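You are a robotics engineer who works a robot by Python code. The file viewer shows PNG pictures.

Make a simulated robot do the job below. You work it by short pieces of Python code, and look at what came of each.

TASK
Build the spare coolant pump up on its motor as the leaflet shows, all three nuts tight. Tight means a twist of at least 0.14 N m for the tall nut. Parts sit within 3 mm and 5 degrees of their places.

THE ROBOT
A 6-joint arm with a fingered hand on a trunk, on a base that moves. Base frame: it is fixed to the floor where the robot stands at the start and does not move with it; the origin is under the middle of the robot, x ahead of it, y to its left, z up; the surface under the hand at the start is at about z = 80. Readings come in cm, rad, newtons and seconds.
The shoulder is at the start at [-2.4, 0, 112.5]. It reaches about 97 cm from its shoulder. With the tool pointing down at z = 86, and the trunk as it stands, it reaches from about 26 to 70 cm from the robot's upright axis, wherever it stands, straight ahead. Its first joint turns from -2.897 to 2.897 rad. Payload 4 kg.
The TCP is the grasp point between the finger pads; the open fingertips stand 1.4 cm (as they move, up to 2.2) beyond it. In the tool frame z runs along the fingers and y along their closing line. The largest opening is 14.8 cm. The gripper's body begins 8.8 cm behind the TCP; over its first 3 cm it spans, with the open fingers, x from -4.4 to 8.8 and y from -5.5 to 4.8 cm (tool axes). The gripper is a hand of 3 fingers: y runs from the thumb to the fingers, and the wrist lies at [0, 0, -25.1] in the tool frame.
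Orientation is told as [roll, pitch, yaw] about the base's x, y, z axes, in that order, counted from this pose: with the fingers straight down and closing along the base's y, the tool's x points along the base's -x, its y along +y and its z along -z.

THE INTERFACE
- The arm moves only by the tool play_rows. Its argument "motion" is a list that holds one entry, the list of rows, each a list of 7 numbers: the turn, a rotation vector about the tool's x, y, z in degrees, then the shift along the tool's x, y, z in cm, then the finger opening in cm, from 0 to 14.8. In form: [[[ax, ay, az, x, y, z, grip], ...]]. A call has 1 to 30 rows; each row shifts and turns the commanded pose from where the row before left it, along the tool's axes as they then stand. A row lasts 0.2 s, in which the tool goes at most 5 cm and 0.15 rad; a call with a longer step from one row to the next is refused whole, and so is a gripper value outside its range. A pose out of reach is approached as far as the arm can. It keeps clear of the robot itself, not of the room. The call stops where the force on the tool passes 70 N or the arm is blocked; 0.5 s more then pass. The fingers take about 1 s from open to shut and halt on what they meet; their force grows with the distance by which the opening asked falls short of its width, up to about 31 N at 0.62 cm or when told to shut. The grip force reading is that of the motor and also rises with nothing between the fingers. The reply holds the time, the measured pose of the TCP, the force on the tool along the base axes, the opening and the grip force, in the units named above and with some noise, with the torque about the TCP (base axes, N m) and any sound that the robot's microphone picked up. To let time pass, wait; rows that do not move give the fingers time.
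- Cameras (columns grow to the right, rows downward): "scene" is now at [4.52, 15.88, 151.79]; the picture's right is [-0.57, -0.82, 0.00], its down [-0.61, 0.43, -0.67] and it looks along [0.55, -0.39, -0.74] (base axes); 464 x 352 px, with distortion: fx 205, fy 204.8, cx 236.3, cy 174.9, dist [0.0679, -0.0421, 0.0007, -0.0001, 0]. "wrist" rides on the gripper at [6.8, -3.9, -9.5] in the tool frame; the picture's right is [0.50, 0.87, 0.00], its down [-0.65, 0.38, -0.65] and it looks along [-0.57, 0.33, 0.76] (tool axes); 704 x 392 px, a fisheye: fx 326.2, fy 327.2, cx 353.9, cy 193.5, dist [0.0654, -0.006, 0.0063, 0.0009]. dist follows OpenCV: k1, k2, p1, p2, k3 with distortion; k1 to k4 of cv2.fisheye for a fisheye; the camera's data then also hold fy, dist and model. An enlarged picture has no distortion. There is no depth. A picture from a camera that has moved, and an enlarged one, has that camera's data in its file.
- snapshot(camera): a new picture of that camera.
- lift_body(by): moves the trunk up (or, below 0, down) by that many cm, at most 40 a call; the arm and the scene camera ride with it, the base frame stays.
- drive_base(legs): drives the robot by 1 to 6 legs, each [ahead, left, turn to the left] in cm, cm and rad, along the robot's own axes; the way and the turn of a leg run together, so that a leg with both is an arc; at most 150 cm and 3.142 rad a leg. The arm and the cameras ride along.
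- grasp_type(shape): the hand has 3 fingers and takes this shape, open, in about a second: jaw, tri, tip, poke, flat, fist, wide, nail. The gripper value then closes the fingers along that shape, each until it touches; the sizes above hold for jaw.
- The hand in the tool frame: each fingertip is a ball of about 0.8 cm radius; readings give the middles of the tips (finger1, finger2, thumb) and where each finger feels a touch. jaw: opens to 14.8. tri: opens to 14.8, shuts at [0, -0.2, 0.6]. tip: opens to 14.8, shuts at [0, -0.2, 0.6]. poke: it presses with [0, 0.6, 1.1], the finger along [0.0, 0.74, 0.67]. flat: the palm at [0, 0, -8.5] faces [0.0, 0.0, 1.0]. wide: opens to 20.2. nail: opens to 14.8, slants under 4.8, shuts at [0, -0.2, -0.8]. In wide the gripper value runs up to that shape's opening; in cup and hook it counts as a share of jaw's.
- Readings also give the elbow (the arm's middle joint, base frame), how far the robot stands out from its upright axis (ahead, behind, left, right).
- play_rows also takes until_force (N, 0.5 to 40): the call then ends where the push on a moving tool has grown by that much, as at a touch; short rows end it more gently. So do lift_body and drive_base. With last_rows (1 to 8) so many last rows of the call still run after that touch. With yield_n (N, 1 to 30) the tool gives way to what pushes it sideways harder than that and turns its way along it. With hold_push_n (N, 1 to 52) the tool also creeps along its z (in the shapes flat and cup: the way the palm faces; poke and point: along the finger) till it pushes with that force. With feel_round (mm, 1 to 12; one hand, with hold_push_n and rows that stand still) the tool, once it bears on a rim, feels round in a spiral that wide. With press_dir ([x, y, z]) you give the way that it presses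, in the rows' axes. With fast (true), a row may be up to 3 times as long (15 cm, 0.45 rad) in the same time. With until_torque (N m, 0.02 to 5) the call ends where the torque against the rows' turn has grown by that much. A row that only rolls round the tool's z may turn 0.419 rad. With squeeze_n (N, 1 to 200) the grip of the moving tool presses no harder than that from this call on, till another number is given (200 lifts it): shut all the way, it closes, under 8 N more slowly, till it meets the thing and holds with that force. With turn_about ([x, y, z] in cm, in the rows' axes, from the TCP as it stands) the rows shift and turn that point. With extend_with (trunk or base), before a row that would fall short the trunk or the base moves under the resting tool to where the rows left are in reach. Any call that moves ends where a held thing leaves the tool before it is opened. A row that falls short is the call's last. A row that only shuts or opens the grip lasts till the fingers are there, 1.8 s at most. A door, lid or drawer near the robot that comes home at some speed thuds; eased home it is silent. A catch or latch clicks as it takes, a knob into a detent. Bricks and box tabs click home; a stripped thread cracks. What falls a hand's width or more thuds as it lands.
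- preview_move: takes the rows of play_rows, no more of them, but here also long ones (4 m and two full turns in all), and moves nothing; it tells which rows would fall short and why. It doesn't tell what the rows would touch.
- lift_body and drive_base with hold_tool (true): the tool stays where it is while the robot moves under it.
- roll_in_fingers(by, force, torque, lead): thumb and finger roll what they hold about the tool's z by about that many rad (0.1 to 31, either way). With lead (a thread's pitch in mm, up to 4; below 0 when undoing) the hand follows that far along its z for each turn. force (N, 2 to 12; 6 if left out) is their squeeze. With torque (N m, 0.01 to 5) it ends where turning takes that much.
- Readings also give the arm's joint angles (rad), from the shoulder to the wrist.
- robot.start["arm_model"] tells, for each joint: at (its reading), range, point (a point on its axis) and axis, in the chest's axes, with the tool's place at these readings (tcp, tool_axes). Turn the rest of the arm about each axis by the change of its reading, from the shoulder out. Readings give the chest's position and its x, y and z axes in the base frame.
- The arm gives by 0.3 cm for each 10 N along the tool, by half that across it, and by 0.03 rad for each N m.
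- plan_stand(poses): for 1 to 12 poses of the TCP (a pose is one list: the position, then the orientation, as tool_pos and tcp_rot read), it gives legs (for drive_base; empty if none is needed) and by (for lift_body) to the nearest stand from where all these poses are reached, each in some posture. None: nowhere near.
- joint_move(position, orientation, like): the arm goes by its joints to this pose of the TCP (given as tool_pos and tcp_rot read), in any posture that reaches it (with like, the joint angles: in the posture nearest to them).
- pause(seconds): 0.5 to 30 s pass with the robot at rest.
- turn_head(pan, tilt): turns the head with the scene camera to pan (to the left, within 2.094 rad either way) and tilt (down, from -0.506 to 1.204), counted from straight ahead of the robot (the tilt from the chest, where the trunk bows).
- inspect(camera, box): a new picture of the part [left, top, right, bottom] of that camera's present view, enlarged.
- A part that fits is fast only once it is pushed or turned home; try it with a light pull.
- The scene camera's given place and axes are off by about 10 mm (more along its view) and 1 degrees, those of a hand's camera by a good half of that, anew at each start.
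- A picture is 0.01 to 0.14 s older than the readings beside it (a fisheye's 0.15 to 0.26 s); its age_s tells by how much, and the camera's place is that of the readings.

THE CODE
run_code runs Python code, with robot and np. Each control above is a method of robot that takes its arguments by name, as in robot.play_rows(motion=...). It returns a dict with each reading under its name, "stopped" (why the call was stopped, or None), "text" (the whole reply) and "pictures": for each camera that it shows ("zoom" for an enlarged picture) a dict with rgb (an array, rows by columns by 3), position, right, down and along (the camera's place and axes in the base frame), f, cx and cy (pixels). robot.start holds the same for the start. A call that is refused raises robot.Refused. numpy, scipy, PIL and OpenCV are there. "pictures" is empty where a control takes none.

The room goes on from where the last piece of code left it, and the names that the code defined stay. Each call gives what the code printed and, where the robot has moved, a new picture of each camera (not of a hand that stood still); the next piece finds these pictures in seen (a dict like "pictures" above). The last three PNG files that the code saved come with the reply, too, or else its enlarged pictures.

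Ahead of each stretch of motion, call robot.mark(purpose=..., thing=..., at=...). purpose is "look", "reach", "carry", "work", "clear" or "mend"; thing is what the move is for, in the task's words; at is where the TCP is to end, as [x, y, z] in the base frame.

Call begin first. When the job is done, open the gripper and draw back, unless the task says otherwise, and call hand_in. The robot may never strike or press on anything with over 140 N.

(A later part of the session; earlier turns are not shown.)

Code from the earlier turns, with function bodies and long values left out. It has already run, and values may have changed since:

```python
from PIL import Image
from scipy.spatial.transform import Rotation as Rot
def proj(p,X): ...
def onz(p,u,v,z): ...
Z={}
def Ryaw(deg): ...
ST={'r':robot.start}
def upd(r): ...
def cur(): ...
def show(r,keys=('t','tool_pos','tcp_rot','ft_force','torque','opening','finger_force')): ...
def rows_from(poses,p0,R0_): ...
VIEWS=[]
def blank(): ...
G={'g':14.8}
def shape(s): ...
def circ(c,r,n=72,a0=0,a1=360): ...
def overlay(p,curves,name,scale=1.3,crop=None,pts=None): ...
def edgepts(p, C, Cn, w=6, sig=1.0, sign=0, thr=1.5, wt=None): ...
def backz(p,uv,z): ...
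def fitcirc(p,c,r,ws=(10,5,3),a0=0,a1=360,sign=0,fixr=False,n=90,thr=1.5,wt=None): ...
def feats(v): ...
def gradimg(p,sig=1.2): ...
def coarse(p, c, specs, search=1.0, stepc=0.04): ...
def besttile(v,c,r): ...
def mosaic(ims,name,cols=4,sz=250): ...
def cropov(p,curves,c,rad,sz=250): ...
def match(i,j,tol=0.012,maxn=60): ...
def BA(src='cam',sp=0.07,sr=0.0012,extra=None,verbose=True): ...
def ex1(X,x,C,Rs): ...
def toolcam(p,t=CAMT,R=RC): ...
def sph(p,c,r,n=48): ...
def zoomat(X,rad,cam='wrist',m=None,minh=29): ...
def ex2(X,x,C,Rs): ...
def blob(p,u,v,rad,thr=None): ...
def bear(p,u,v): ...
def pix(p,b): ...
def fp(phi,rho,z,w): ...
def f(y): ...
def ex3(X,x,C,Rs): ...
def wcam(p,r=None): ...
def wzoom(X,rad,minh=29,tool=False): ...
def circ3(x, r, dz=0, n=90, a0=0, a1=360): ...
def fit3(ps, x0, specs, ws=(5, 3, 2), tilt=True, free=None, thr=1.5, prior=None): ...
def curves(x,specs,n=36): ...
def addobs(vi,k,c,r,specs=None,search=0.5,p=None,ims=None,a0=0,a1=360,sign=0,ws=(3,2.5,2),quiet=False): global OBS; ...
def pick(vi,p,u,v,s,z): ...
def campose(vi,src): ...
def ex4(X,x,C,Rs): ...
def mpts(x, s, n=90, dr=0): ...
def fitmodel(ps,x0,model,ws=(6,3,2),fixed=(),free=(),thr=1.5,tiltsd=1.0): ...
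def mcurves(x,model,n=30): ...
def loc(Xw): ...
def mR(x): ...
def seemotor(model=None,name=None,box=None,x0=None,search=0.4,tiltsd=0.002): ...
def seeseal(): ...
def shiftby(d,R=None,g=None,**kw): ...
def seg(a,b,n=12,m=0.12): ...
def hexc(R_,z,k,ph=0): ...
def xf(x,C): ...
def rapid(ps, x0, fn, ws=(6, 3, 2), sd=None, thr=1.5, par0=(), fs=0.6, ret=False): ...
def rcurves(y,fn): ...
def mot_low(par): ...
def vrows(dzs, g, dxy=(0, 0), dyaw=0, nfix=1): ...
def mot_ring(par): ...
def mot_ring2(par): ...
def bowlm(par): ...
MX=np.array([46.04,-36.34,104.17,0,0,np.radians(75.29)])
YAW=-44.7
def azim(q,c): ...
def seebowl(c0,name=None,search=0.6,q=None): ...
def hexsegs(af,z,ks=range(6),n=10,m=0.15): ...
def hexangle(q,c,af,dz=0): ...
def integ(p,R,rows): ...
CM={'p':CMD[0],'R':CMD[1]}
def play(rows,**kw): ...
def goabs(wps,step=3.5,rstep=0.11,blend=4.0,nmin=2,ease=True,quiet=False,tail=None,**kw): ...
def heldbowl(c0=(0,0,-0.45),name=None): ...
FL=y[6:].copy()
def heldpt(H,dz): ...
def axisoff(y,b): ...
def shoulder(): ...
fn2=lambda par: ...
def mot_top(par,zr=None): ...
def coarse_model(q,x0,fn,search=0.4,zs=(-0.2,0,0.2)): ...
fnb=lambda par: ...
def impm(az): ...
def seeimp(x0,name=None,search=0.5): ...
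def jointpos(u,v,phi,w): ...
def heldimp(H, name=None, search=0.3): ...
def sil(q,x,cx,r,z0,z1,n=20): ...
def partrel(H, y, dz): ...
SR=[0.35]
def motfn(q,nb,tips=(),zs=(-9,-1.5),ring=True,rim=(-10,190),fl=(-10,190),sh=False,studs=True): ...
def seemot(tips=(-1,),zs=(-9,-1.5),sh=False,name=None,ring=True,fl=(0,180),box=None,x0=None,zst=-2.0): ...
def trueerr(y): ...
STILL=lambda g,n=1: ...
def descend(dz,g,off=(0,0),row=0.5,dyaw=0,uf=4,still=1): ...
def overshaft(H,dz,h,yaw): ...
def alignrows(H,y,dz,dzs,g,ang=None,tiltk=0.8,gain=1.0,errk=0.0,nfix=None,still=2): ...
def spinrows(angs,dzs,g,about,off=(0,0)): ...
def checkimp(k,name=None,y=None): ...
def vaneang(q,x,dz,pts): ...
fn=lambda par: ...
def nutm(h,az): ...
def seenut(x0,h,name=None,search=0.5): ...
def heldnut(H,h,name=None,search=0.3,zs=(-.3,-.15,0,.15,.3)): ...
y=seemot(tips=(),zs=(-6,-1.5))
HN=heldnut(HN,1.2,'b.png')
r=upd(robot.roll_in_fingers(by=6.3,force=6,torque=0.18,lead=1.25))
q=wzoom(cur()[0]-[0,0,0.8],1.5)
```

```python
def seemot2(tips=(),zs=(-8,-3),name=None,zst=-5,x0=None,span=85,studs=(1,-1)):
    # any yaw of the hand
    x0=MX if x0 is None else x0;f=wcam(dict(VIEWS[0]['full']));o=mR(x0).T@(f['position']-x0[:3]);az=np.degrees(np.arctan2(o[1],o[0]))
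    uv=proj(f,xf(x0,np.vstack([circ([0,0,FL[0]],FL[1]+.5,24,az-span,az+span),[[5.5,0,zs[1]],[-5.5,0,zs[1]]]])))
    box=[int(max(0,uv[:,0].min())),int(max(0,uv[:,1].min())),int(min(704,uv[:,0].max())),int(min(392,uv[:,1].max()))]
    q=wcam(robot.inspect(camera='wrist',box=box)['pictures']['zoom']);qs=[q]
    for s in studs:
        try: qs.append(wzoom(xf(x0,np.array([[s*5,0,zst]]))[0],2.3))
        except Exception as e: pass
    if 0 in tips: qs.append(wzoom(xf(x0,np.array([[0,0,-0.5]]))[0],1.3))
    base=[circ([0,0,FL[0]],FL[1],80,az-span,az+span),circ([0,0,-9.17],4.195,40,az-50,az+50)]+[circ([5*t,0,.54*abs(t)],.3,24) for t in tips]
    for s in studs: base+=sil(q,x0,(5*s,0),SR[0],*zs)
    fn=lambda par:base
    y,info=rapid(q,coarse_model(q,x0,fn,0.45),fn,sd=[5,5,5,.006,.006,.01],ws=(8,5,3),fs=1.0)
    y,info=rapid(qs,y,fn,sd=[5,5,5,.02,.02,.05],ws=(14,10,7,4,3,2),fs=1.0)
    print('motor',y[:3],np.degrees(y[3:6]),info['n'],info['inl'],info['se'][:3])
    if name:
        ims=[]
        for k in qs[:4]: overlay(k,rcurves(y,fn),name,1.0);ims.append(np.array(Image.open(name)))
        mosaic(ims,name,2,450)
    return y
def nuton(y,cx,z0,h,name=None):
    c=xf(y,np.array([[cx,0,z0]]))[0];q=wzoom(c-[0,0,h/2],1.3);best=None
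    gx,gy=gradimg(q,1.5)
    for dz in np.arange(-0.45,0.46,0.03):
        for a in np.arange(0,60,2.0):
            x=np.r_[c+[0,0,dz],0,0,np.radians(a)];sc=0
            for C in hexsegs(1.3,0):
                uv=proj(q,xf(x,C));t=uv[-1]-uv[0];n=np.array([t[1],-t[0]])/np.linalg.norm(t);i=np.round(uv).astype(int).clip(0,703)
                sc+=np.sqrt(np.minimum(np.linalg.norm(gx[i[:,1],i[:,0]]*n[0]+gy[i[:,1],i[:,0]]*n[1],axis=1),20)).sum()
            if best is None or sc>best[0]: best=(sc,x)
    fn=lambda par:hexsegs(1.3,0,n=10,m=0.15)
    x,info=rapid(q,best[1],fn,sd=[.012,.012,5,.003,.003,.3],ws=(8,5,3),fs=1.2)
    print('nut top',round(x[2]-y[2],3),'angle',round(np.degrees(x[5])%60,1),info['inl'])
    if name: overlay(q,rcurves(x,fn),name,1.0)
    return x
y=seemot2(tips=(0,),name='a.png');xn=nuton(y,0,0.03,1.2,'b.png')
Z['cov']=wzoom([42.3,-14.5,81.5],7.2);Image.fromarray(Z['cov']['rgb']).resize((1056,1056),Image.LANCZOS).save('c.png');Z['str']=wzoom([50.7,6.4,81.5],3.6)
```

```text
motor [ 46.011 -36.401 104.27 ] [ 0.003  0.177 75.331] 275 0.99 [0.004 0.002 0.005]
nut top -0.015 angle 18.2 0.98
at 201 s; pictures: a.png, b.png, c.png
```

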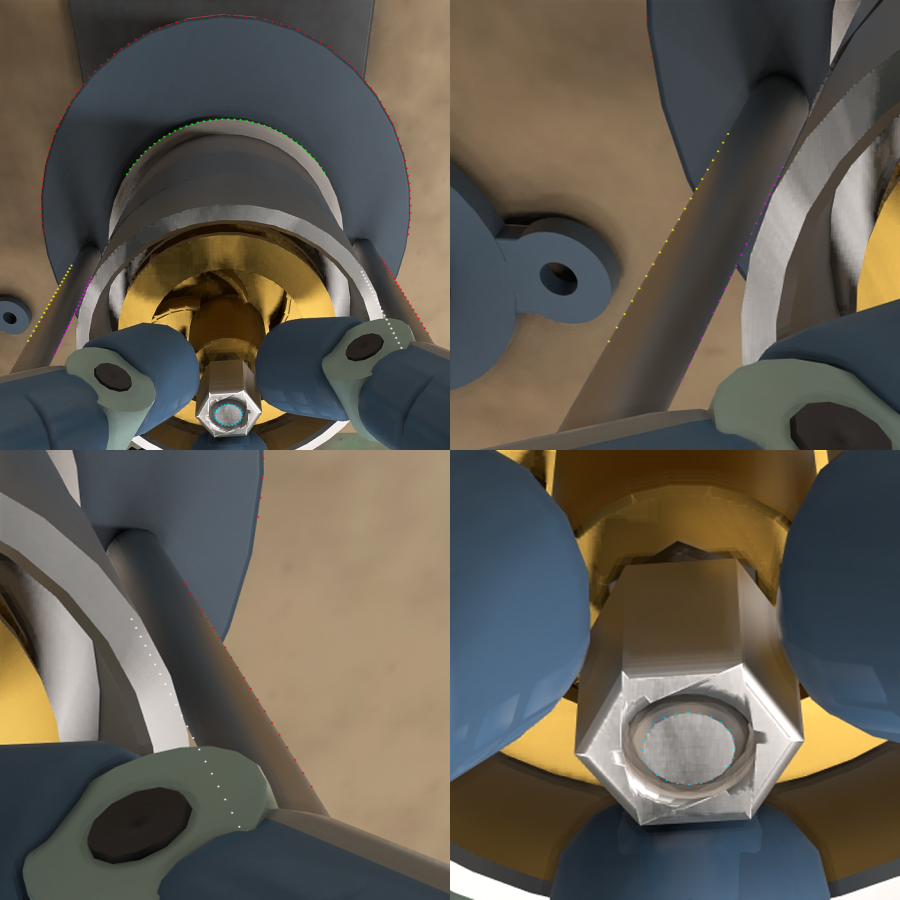

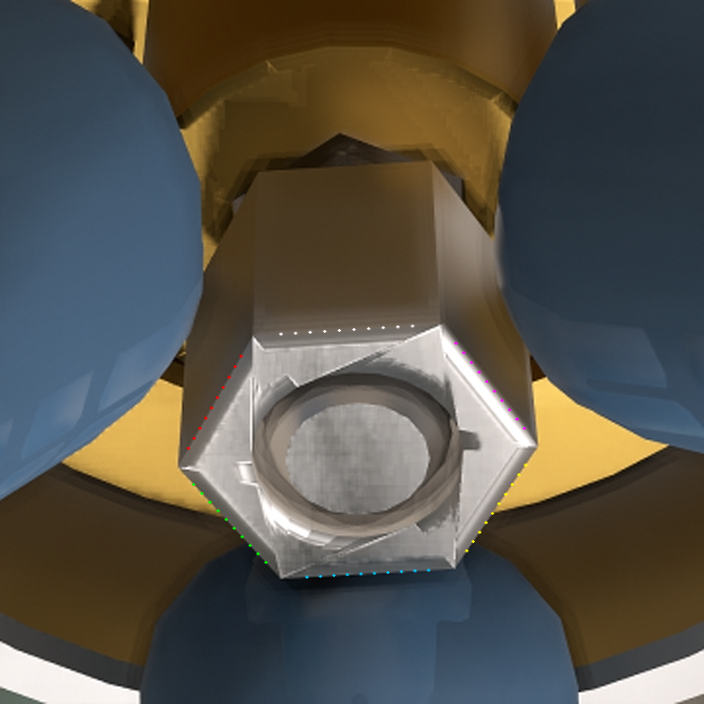

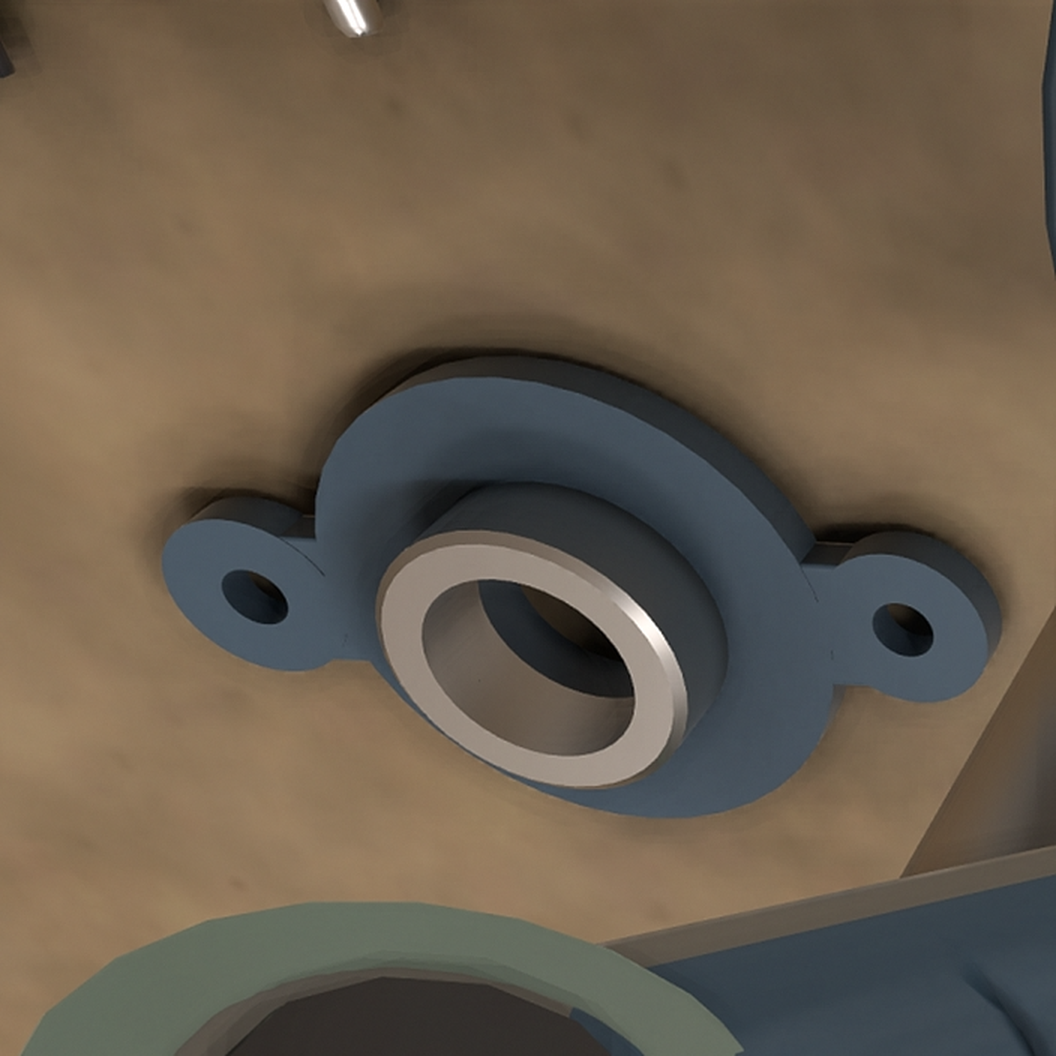

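```python
robot.mark(purpose='work',thing='tall nut',at=[*MX[:2],104.1])
r=upd(robot.roll_in_fingers(by=21,force=8,torque=0.22,lead=1.25));CM['p'],CM['R']=cur();print(r['text'])
y=seemot2(tips=(0,));xn=nuton(y,0,-0.25,1.2,'b.png')
```

```text
t: 267.6
tool_pos: [46.11, -36.38, 103.84]
tcp_rot: [0.002, -0.009, 1.472]
ft_force: [-0.4, 0.1, 0.1]
mean force: [-0.03, 0.04, 0.07]
torque: [-0.01, -0.02, 0.03]
opening: 1.68
finger_force: 0.1
shape: tip
fingertips: [[1.37, 0.8, 0.58], [-1.42, 0.68, 0.48], [-0.04, -1.6, 0.63]]
joint angles: [0.436, 0.058, 0.0, 2.107, 0.082, 0.864, 2.508]
elbow: [24.26, -17.67, 148.77]
trunk travel left (down, up): [-27.5, 4.2]
robot x, y, heading: [17.35, -13.31, -0.249]
stands out: [40.4, 27.8, 35.7, 26.0]
chest position: [12.3, -12.05, 112.94]
chest axes: [[0.9613, -0.2416, -0.1322], [0.2437, 0.9698, 0.0], [0.1282, -0.0322, 0.9912]]
head pan, tilt: [-0.497, 0.901]
fingers rolled: 19.722
strokes: 7
motor [ 46.093 -36.446 104.21 ] [ 0.111  0.149 75.497] 228 0.97 [0.003 0.003 0.005]
nut top -0.396 angle 8.8 1.0
at 268 s; pictures: scene, wrist, b.png
```

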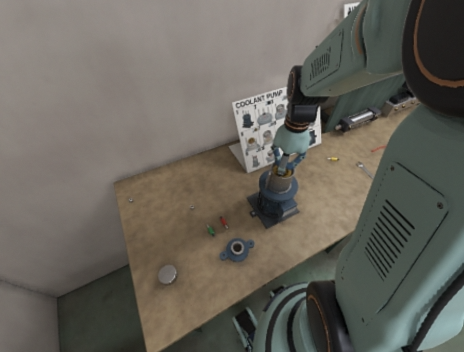

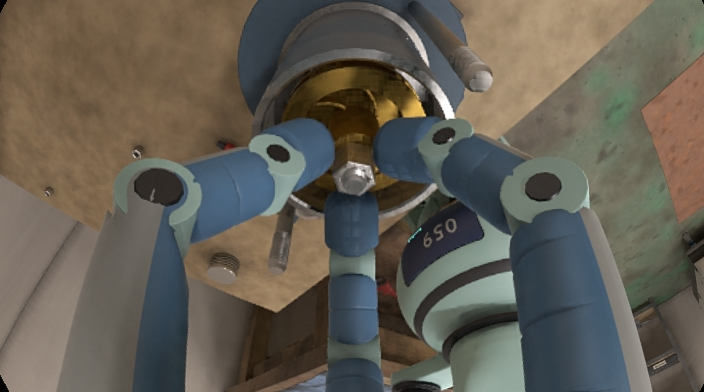

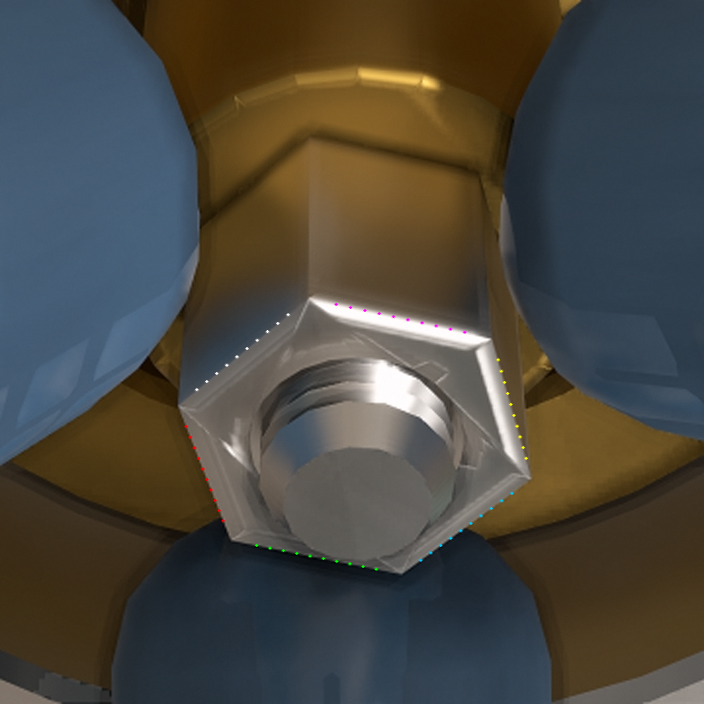

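```python
print({k:v for k,v in r.items() if k not in('pictures','text')})
q=wzoom(cur()[0]-[0,0,1.8],3.6);Image.fromarray(q['rgb']).resize((1000,1000),Image.LANCZOS).save('a.png')
```

```text
{'stopped': None, 't': 267.6, 'tool_pos': [46.11, -36.38, 103.84], 'tcp_rot': [0.002, -0.009, 1.472], 'ft_force': [-0.4, 0.1, 0.1], 'mean force': [-0.03, 0.04, 0.07], 'torque': [-0.01, -0.02, 0.03], 'opening': 1.68, 'finger_force': 0.1, 'shape': 'tip', 'fingertips': [[1.37, 0.8, 0.58], [-1.42, 0.68, 0.48], [-0.04, -1.6, 0.63]], 'joint angles': [0.436, 0.058, 0.0, 2.107, 0.082, 0.864, 2.508], 'elbow': [24.26, -17.67, 148.77], 'trunk travel left (down, up)': [-27.5, 4.2], 'robot x, y, heading': [17.35, -13.31, -0.249], 'stands out': [40.4, 27.8, 35.7, 26.0], 'chest position': [12.3, -12.05, 112.94], 'chest axes': [[0.9613, -0.2416, -0.1322], [0.2437, 0.9698, 0.0], [0.1282, -0.0322, 0.9912]], 'head pan, tilt': [-0.497, 0.901], 'fingers rolled': 19.722, 'strokes': 7}
at 268 s; pictures: a.png
```

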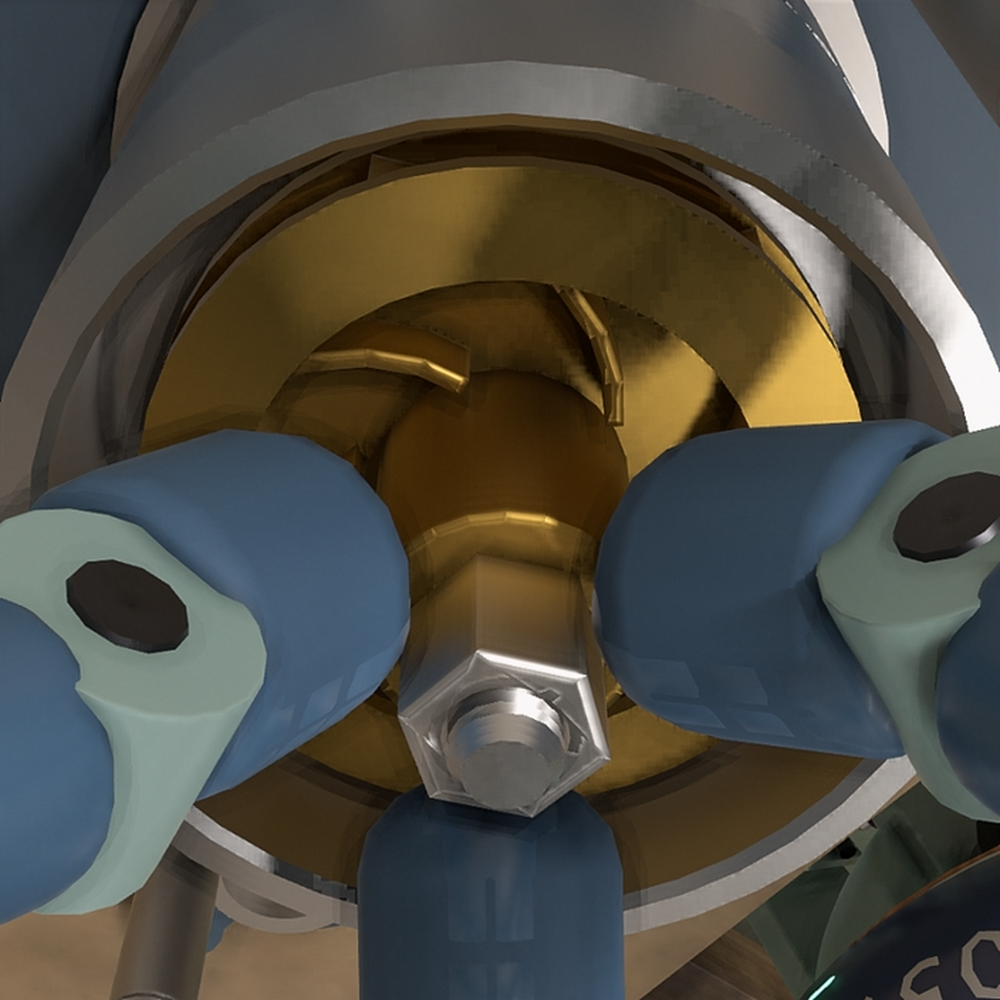

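```python
G['g']=1.7
def unwind(y,cx,ztcp,psi,g,rstep=20,nz=2):
    # turn the open hand about the stud's axis to yaw psi (degrees, unwrapped change given), ending upright and centred
    p,R=cur();t=xf(y,np.array([[cx,0,ztcp]]))[0];psi0=np.degrees(ST['r']['tcp_rot'][2]);n=max(2,int(np.ceil(abs(psi)/rstep)))
    tilt=Rot.from_matrix(R@Ryaw(psi0).T).as_rotvec();poses=[(t,Ryaw(psi0),g)]
    ks=np.linspace(0,1,n+1)[1:]
    for k in ks: poses.append((t,Ryaw(psi0+psi*k),g))
    return rows_from(poses,p,R)+STILL(g,1)
psi0=np.degrees(ST['r']['tcp_rot'][2]);dpsi=(-51.2+360)-psi0;print(psi0,dpsi)
rows=unwind(y,0,-0.05,dpsi,1.9);print(np.array(rows).round(2)[:3]);print(robot.preview_move(motion=[rows])['text'])
r=play(rows);show(r);print(r['joint angles'])
y=seemot2(tips=(0,));xn=nuton(y,0,-0.4,1.2,'b.png');print(y[:3]-cur()[0])
```

```text
84.33938744325718 224.46061255674283
[[  0.11   0.52   0.     0.06   0.01  -0.32   1.9 ]
 [  0.     0.   -18.71   0.     0.     0.     1.9 ]
 [  0.     0.   -18.71   0.     0.     0.     1.9 ]]
every row is in reach
fingertips at the last pose, as now bent (base frame): [[45.8, -34.8, 103.6], [47.4, -37.0, 103.7], [44.8, -37.4, 103.6]]
t=270.6; tool_pos=[46.04, -36.46, 104.21]; tcp_rot=[0.005, 0.002, -0.898]; ft_force=[-0.4, 0.1, 0.0]; torque=[0.03, -0.02, 0.01]; opening=1.84; finger_force=0.1 | stopped: None
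[0.44, 0.051, 0.0, 2.105, 0.08, 0.867, -1.405]
motor [ 46.086 -36.327 104.196] [ 0.162 -0.056 77.723] 270 0.99 [0.004 0.002 0.006]
nut top -0.386 angle 11.6 1.0
[ 0.046  0.133 -0.014]
at 271 s; pictures: scene, wrist, b.png
```

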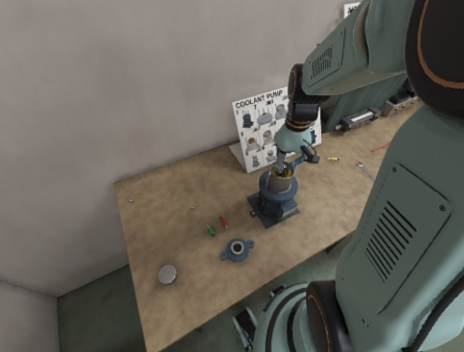

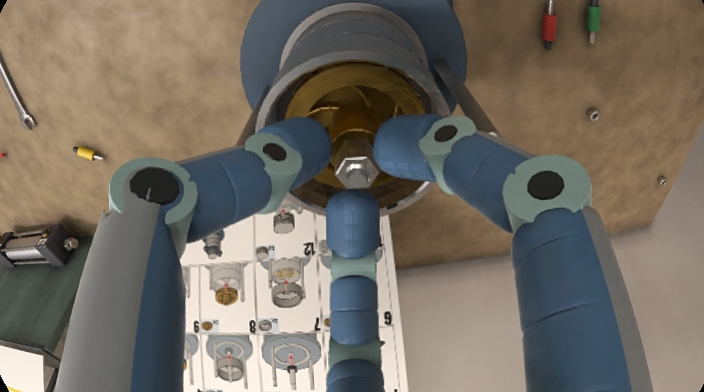

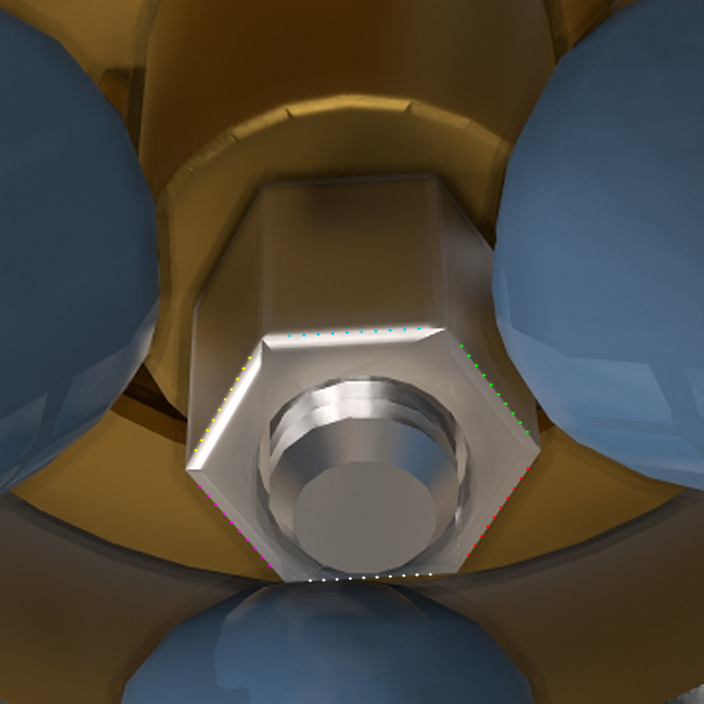

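```python
r=play(vrows([-0.03],1.9,(0.03,0.08)))
r=play(STILL(0,3),squeeze_n=20);show(r);print(r.get('touch'),r['fingertips'])
r=play([[0,0,2.5,0,0,0,0]]*26,until_torque=0.22);print(r['text'])
y=seemot2(tips=(0,));xn=nuton(y,0,-0.4,1.2,'b.png')
```

```text
t=272.1; tool_pos=[45.99, -36.44, 104.19]; tcp_rot=[0.003, 0.0, -0.904]; ft_force=[-1.5, -0.7, 0.1]; torque=[-0.01, 0.05, -0.01]; opening=0.85; finger_force=14.1 | stopped: None
[[0.56, 0.36, 0.59], [-0.61, 0.26, 0.48], [-0.06, -0.62, 0.6]] [[1.03, 0.62, 0.54], [-0.95, 0.6, 0.54], [0.02, -1.14, 0.68]]
t: 279.2
tool_pos: [46.01, -36.3, 104.16]
tcp_rot: [0.006, 0.002, -2.026]
ft_force: [-0.1, 0.2, -0.7]
torque: [0.01, 0.04, 0.17]
opening: 0.88
finger_force: 19.7
shape: tip
fingertips: [[0.99, 0.56, 0.57], [-0.95, 0.6, 0.54], [0.02, -1.14, 0.68]]
touch: [[0.47, 0.32, 0.49], [-0.8, 0.33, 0.52], [0.04, -0.57, 0.63]]
joint angles: [0.435, 0.049, 0.0, 2.112, 0.079, 0.857, -0.274]
elbow: [24.23, -17.57, 148.71]
joints allow a turn about the tool's z of: [3.142, -2.618]
trunk travel left (down, up): [-27.5, 4.2]
robot x, y, heading: [17.35, -13.31, -0.249]
stands out: [39.0, 27.8, 35.6, 26.0]
chest position: [12.31, -12.06, 112.94]
chest axes: [[0.9613, -0.2416, -0.1323], [0.2437, 0.9698, 0.0], [0.1283, -0.0323, 0.9912]]
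head pan, tilt: [-0.497, 0.901]
motor [ 46.039 -36.308 104.352] [-0.309 -0.152 75.424] 237 0.96 [0.002 0.005 0.006]
nut top -0.418 angle 14.6 0.97
at 279 s; pictures: scene, wrist, b.png
```

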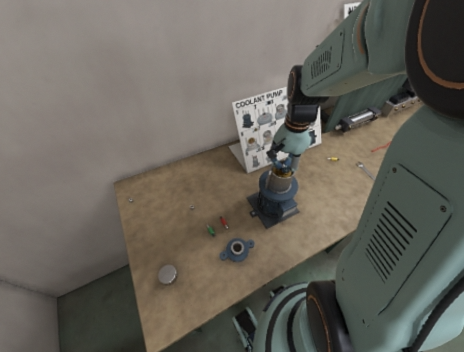

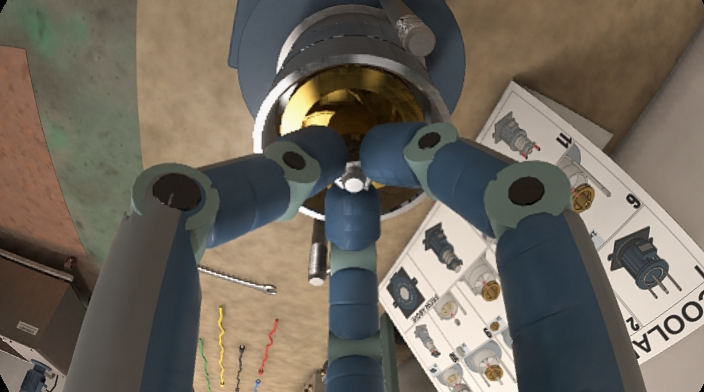

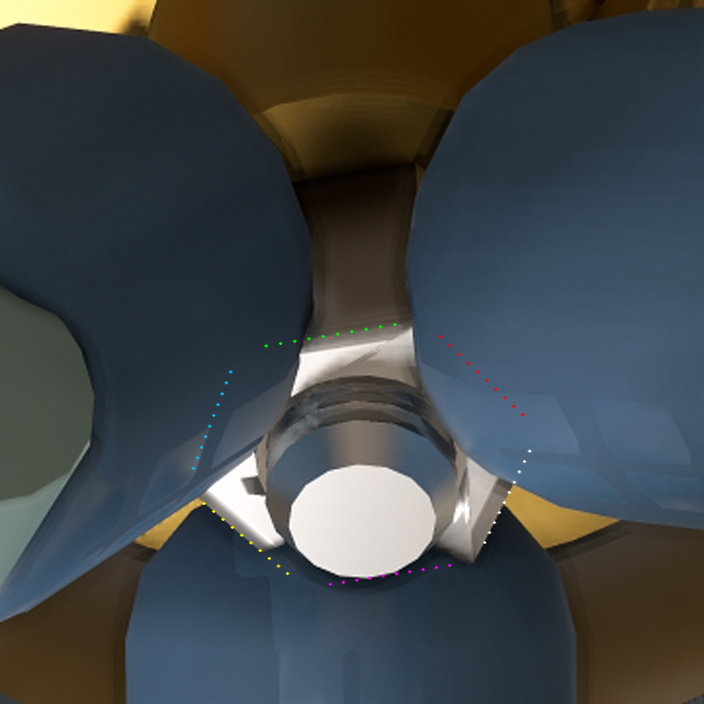

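```python
def torq(n=3):
    T=[]
    for i in range(n): r=play(STILL(G['g']));T.append(r['torque'][2])
    return np.mean(T),T
r=play([[0,0,2.0,0,0,0,0]]*8,until_torque=0.08);show(r);print(r['text'].split('\n')[-1])
print(torq(3))
y=seemot2(tips=(0,));xn=nuton(y,0,-0.4,1.2,'b.png')
```

```text
t=281.1; tool_pos=[46.03, -36.28, 104.18]; tcp_rot=[-0.002, -0.001, -2.301]; ft_force=[-2.4, -1.6, 0.4]; torque=[-0.02, 0.06, 0.23]; opening=0.84; finger_force=20.0 | stopped: None
head pan, tilt: [-0.497, 0.901]
(np.float64(0.21666666666666667), [0.21, 0.21, 0.23])
motor [ 46.058 -36.288 104.372] [-0.391  0.078 75.472] 258 0.98 [0.002 0.008 0.009]
nut top -0.42 angle 59.9 0.97
at 282 s; pictures: scene, wrist, b.png
```

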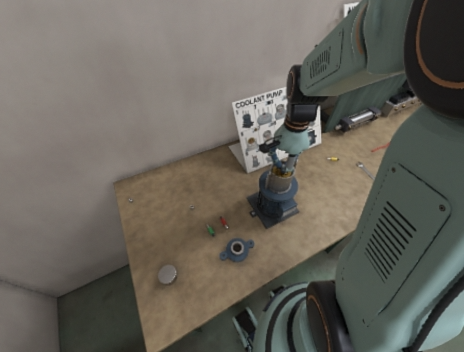

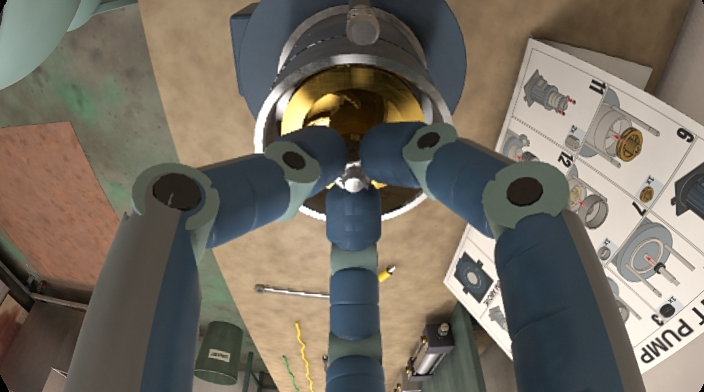

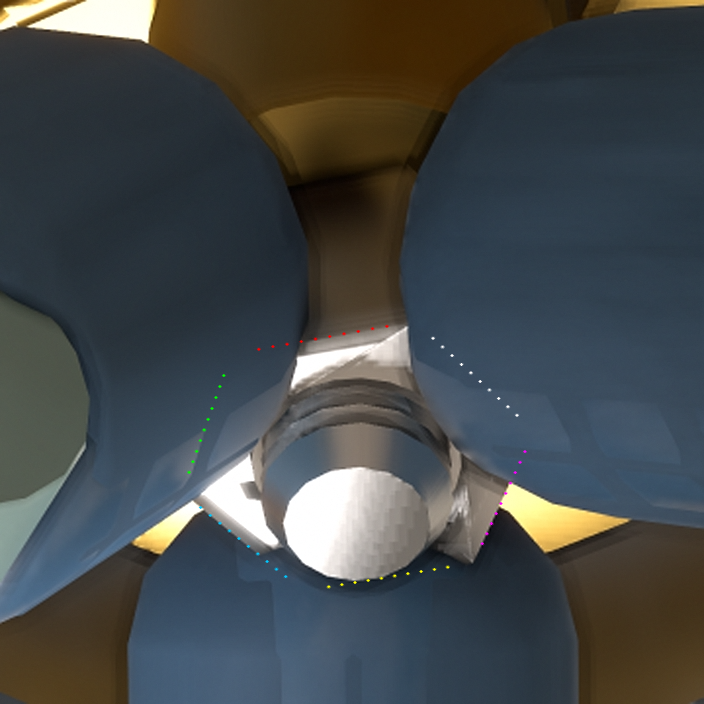

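```python
robot.mark(purpose='clear',thing='tall nut',at=[*MX[:2],108])
r=play(STILL(1.9,2));show(r)
y=seemot2(tips=(0,));xn=nuton(y,0,-0.4,1.2)
q=Z['cov']
for z in (81.0,81.1,81.2,81.3):
    a=onz(q,255/1.5,597/1.5,z);b=onz(q,903/1.5,630/1.5,z);print(z,(a+b)/2,np.linalg.norm(a-b),np.degrees(np.arctan2(*(a-b)[[1,0]])))
c=(a+b)/2;ang=np.arctan2(*(a-b)[[1,0]]);az=azim(q,c)-np.degrees(ang);print(az)
def covm(par):
    hz,ro,ri,rf,re,rh,rn,tf=par
    return [circ([0,0,hz],ro,60),circ([0,0,hz],ri,50),circ([0,0,0],rf,30,30,150),circ([0,0,0],rf,16,-150,-110),circ([5,0,0],rh,24),circ([-5,0,0],rh,24),circ([5,0,0],re,30,-110,110),circ([-5,0,0],re,30,70,290),circ([0,0,0],rn,30,az-60,az+60),circ([0,0,-tf],rf,24,-140,-40),circ([0,0,0],rf,30,-150,-30)]
n=min([onz(q,528/1.5,667/1.5,z) for z in np.arange(82,84,.02)],key=lambda v:np.linalg.norm(v[:2]-c[:2]));print(n)
yc,info=rapid(q,np.r_[c,0,0,ang],covm,par0=[n[2]-c[2],2.0,1.45,3.8,1.25,0.47,2.15,0.7],sd=[5,5,5,.003,.003,.1],ws=(12,8,5,3,2));print(yc,np.degrees(yc[5]),info['inl'])
overlay(q,rcurves(yc,covm),'a.png',1.5)
Image.fromarray(Z['str']['rgb']).save('b.png')
```

```text
t=283.9; tool_pos=[46.09, -36.26, 104.16]; tcp_rot=[-0.002, 0.001, -2.309]; ft_force=[0.0, 0.1, -0.5]; torque=[-0.01, -0.02, 0.02]; opening=1.88; finger_force=0.1 | stopped: None
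motor [ 46.04  -36.344 104.258] [-0.316  0.025 75.246] 243 0.98 [0.002 0.008 0.01 ]
nut top -0.427 angle 0.6 1.0
81.0 [ 42.197 -14.257  81.   ] 10.066702484319046 70.76051516770029
81.1 [ 42.23  -14.333  81.1  ] 10.034967718007314 70.76051516770026
81.2 [ 42.263 -14.408  81.2  ] 10.00323295169557 70.76051516770028
81.3 [ 42.296 -14.483  81.3  ] 9.971498185383833 70.76051516770028
-137.14117811414826
[ 42.339 -14.464  83.06 ]
[ 42.281 -14.422  81.227  -0.      0.002   1.236   1.802   2.047   1.495   3.793   1.298   0.465   2.2     0.965] 70.80758312428328 0.99
at 284 s; pictures: scene, wrist, a.png, b.png
```

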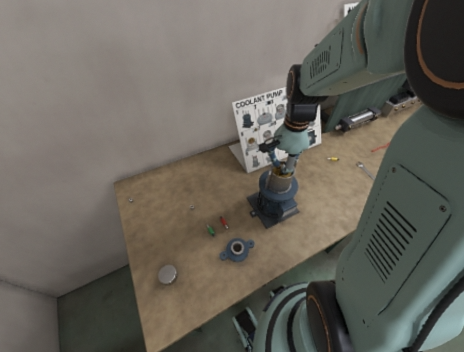

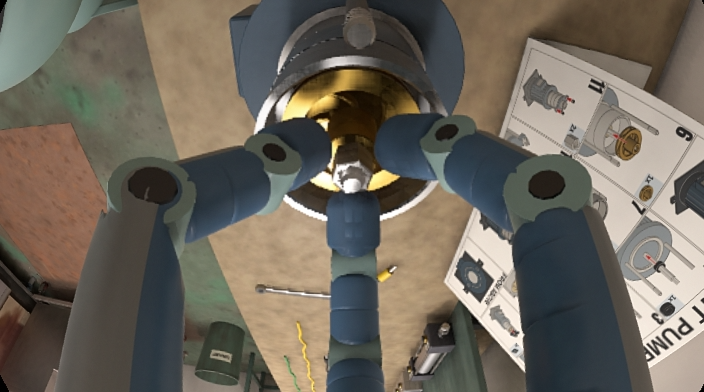

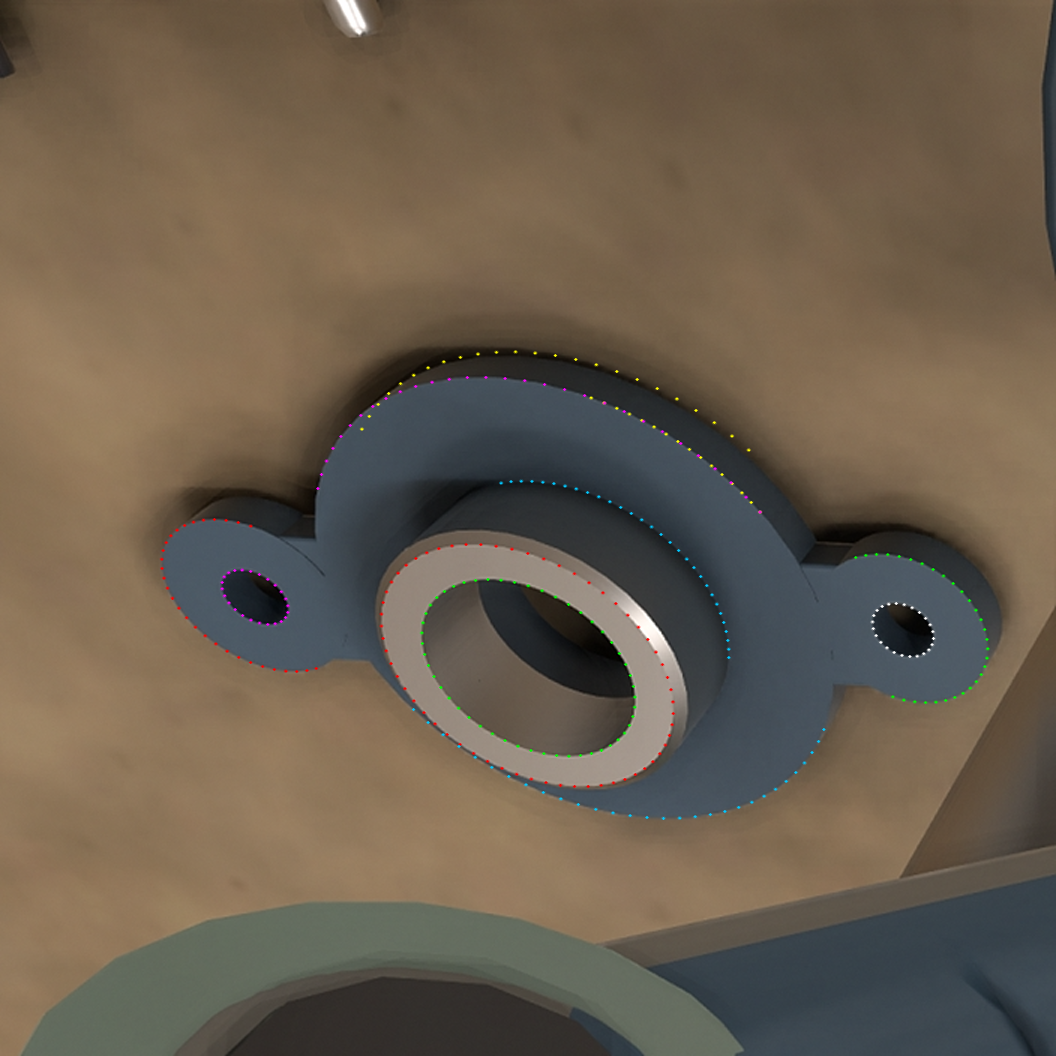

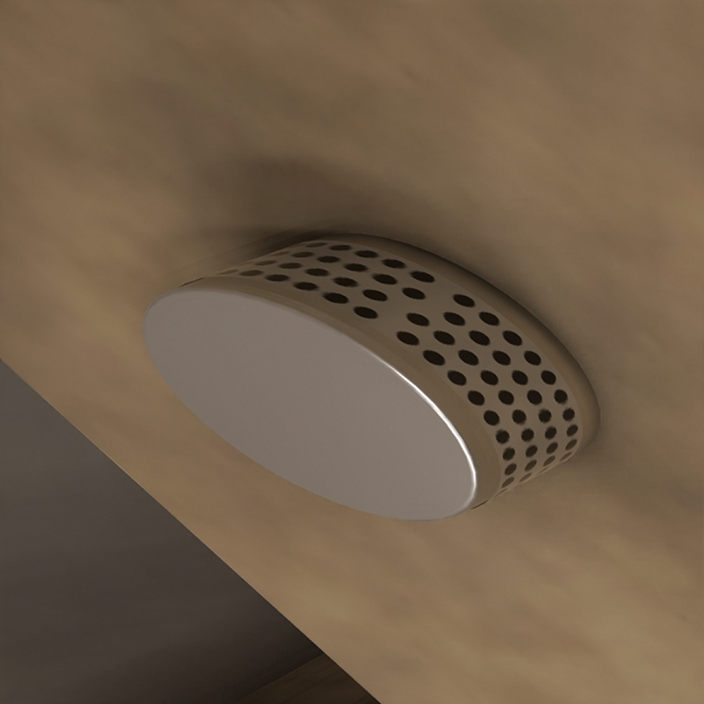

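```python
COV=yc.copy();YC=YAW+(np.degrees(COV[5])-75.29);print(YC)
for dy in (0,-60,60):
  for z in (100,92,88,85,82.6):
    wps=[([*CM['p'][:2],108.5],None,2),([*COV[:2],108],Ryaw(YC+dy),6),([*COV[:2],z],None,6)]
    rows=rows_from([(np.array(a,float),b if b is not None else (CM['R'] if i==0 else Ryaw(YC+dy)),g) for i,(a,b,g) in enumerate(wps)],CM['p'],CM['R'])
    print(dy,z,robot.preview_move(motion=[rows])['text'].split('\n')[0])
print(robot.plan_stand(poses=[[*COV[:2],82.6,0,0,np.radians(YC)],[*MX[:2],108,0,0,np.radians(YAW)]])['text'])
blank()
```

```text
-49.182416875716726
0 100 every row is in reach
0 92 every row is in reach
0 88 would fall short: row 3 (row 3: joint 3 at its end (1 is at the shoulder); short by 4.9 cm and 0.0 rad; the last pose is in reach with the trunk moved by -5.0 cm; with extend_with the robot looks for a place from which the rows are in reach)
0 85 would fall short: row 3 (row 3: joint 3 at its end (1 is at the shoulder); short by 8.0 cm and 0.0 rad; the last pose is in reach with the trunk moved by -5.0 cm; with extend_with the robot looks for a place from which the rows are in reach)
0 82.6 would fall short: row 3 (row 3: joint 3 at its end (1 is at the shoulder); short by 9.5 cm and 0.0 rad; the last pose is in reach with the trunk moved by -5.0 cm; with extend_with the robot looks for a place from which the rows are in reach)
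-60 100 every row is in reach
-60 92 would fall short: row 3 (row 3: joint 3 at its end (1 is at the shoulder); short by 1.1 cm and 0.0 rad; the last pose is in reach with the trunk moved by -5.0 cm; with extend_with the robot looks for a place from which the rows are in reach)
-60 88 would fall short: row 3 (row 3: joint 3 at its end (1 is at the shoulder); short by 5.1 cm and 0.0 rad; the last pose is in reach with the trunk moved by -5.0 cm; with extend_with the robot looks for a place from which the rows are in reach)
-60 85 would fall short: row 3 (row 3: joint 3 at its end (1 is at the shoulder); short by 8.2 cm and 0.0 rad; the last pose is in reach with the trunk moved by -5.0 cm; with extend_with the robot looks for a place from which the rows are in reach)
-60 82.6 would fall short: row 3 (row 3: joint 3 at its end (1 is at the shoulder); short by 10.7 cm and 0.0 rad; the last pose is in reach with the trunk moved by -5.0 cm; with extend_with the robot looks for a place from which the rows are in reach)
60 100 every row is in reach
60 92 every row is in reach
60 88 would fall short: row 3 (row 3: joint 3 at its end (1 is at the shoulder); short by 4.8 cm and 0.0 rad; the last pose is in reach with the trunk moved by -5.0 cm; with extend_with the robot looks for a place from which the rows are in reach)
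60 85 would fall short: row 3 (row 3: joint 3 at its end (1 is at the shoulder); short by 6.8 cm and 0.0 rad; the last pose is in reach with the trunk moved by -5.0 cm; with extend_with the robot looks for a place from which the rows are in reach)
60 82.6 would fall short: row 3 (row 3: joint 3 at its end (1 is at the shoulder); short by 9.5 cm and 0.0 rad; the last pose is in reach with the trunk moved by -5.0 cm; with extend_with the robot looks for a place from which the rows are in reach)
legs: []
by: -10.0
at 284 s; pictures: scene, wrist, z.png
```

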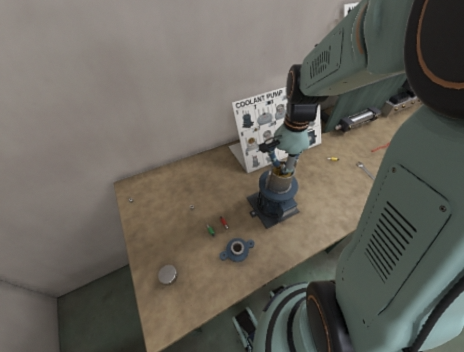

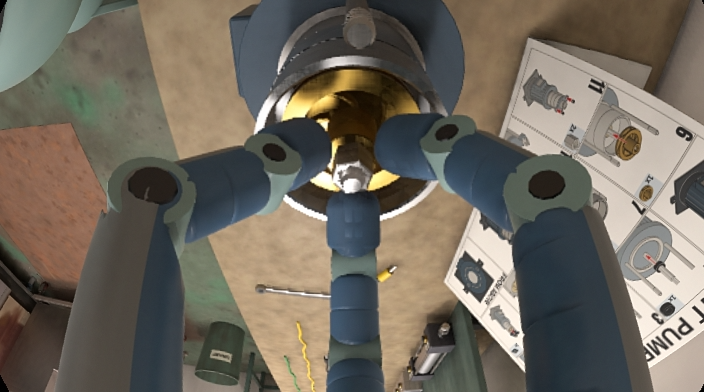

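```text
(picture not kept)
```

```python
p=CM['p'];r=goabs([([*p[:2],109],Ryaw(-128),1.9)],step=2.5)
robot.mark(purpose='reach',thing='cover (stand for the remaining parts)',at=[*COV[:2],82.7])
r=upd(robot.drive_base(legs=[[-2.5,8.5,0]]));CM['p'],CM['R']=cur();print(r['text'])
for k,xy,yw in [('cover',COV[:2],YC),('nutA',(84.62,3.4),-45),('nutB',(66.05,-12.2),-45),('strainer',(50.7,6.4),-45)]:
    rows=rows_from([(np.array([*xy,108.]),Ryaw(yw),5),(np.array([*xy,81.4]),Ryaw(yw),5)],CM['p'],CM['R'])
    print(k,robot.preview_move(motion=[rows])['text'].split('\n')[0])
```

```text
t=285.1; tool_pos=[45.91, -36.14, 109.02]; tcp_rot=[0.004, 0.0, -2.238]; ft_force=[-0.2, 0.9, 0.1]; torque=[0.0, 0.02, -0.02]; opening=1.88; finger_force=0.2 | stopped: None
t: 286.9
tool_pos: [45.57, -27.27, 109.01]
tcp_rot: [0.005, 0.0, -2.237]
ft_force: [-0.3, 0.2, 0.2]
torque: [-0.01, 0.01, -0.01]
opening: 1.88
finger_force: 0.0
shape: tip
fingertips: [[1.49, 0.93, 0.62], [-1.55, 0.75, 0.63], [-0.03, -1.71, 0.59]]
joint angles: [0.435, -0.026, 0.0, 2.044, 0.066, 1.0, -0.047]
elbow: [21.76, -6.93, 149.42]
trunk travel left (down, up): [-27.5, 4.2]
robot x, y, heading: [16.97, -4.68, -0.247]
stands out: [38.7, 27.8, 35.7, 26.0]
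chest position: [11.87, -3.33, 112.88]
chest axes: [[0.9613, -0.2417, -0.1321], [0.2438, 0.9698, -0.0002], [0.1282, -0.032, 0.9912]]
head pan, tilt: [-0.497, 0.901]
cover every row is in reach
nutA would fall short: row 1 (row 1: the arm is stretched; short by 1.1 cm and 0.035 rad; another posture of the arm reaches the last pose; with extend_with the robot looks for a place from which the rows are in reach)
nutB every row is in reach
strainer every row is in reach
at 287 s; pictures: scene, wrist
```

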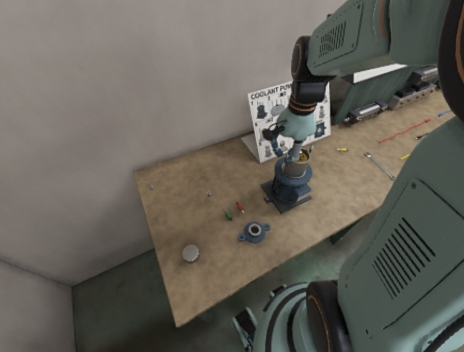

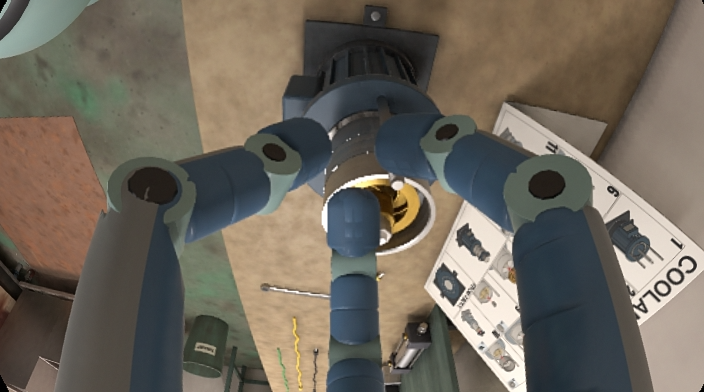

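```python
robot.mark(purpose='reach',thing='cover',at=[*COV[:2],82.8])
r=goabs([([42.5,-15.5,108],Ryaw(-70),6),([*COV[:2],94],Ryaw(YC),14.8)],blend=4,rstep=0.13)
r=shape('jaw');show(r)
r=goabs([([*COV[:2],85.5],None,6.0)],step=2.2,tail=STILL(6.0,2));print(r['fingertips'])
CP=COV[6:].copy()
def covfn(az):
    hz,ro,ri,rf,re,rh,rn,tf=1.8,2.047,1.495,3.8,1.3,0.465,2.2,0.8
    cs=[circ([0,0,hz],ro,60),circ([0,0,hz],ri,50),circ([0,0,0],rf,40,25,155),circ([5,0,0],rh,24),circ([-5,0,0],rh,24),circ([5,0,0],re,30,-110,110),circ([-5,0,0],re,30,70,290),circ([0,0,0],rn,24,az-40,az+40)]
    return lambda par:cs
q=wzoom(COV[:3],6.8);fn=covfn(90)
yc,info=rapid(q,coarse_model(q,COV[:6],fn,0.6),fn,sd=[5,5,5,.003,.003,.1],ws=(8,5,3,2));print(yc[:3],np.degrees(yc[3:]),info['inl'],yc[:3]-cur()[0])
overlay(q,rcurves(yc,fn),'a.png',1.3)
```

```text
t=290.1; tool_pos=[42.05, -14.39, 93.87]; tcp_rot=[-0.002, 0.004, -0.855]; ft_force=[-0.3, 0.5, 0.2]; torque=[-0.02, 0.02, 0.02]; opening=14.17; finger_force=0.0 | stopped: None
t=291.0; tool_pos=[42.07, -14.41, 93.9]; tcp_rot=[-0.001, 0.001, -0.859]; ft_force=[-0.1, -0.8, -0.8]; torque=[-0.01, -0.02, 0.0]; opening=14.74; finger_force=0.1 | stopped: None
t=293.0; tool_pos=[42.38, -14.4, 85.52]; tcp_rot=[-0.001, 0.001, -0.859]; ft_force=[-0.9, 0.3, 0.0]; torque=[0.02, -0.02, -0.02]; opening=5.83; finger_force=0.1 | stopped: None
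[[2.61, 1.48, 0.4], [-2.53, 1.58, 0.48], [0.07, -3.91, 0.42]]
[ 42.517 -14.432  81.141] [-0.025 -0.18  70.639] 0.95 [ 0.137 -0.032 -4.379]
at 293 s; pictures: scene, wrist, a.png
```

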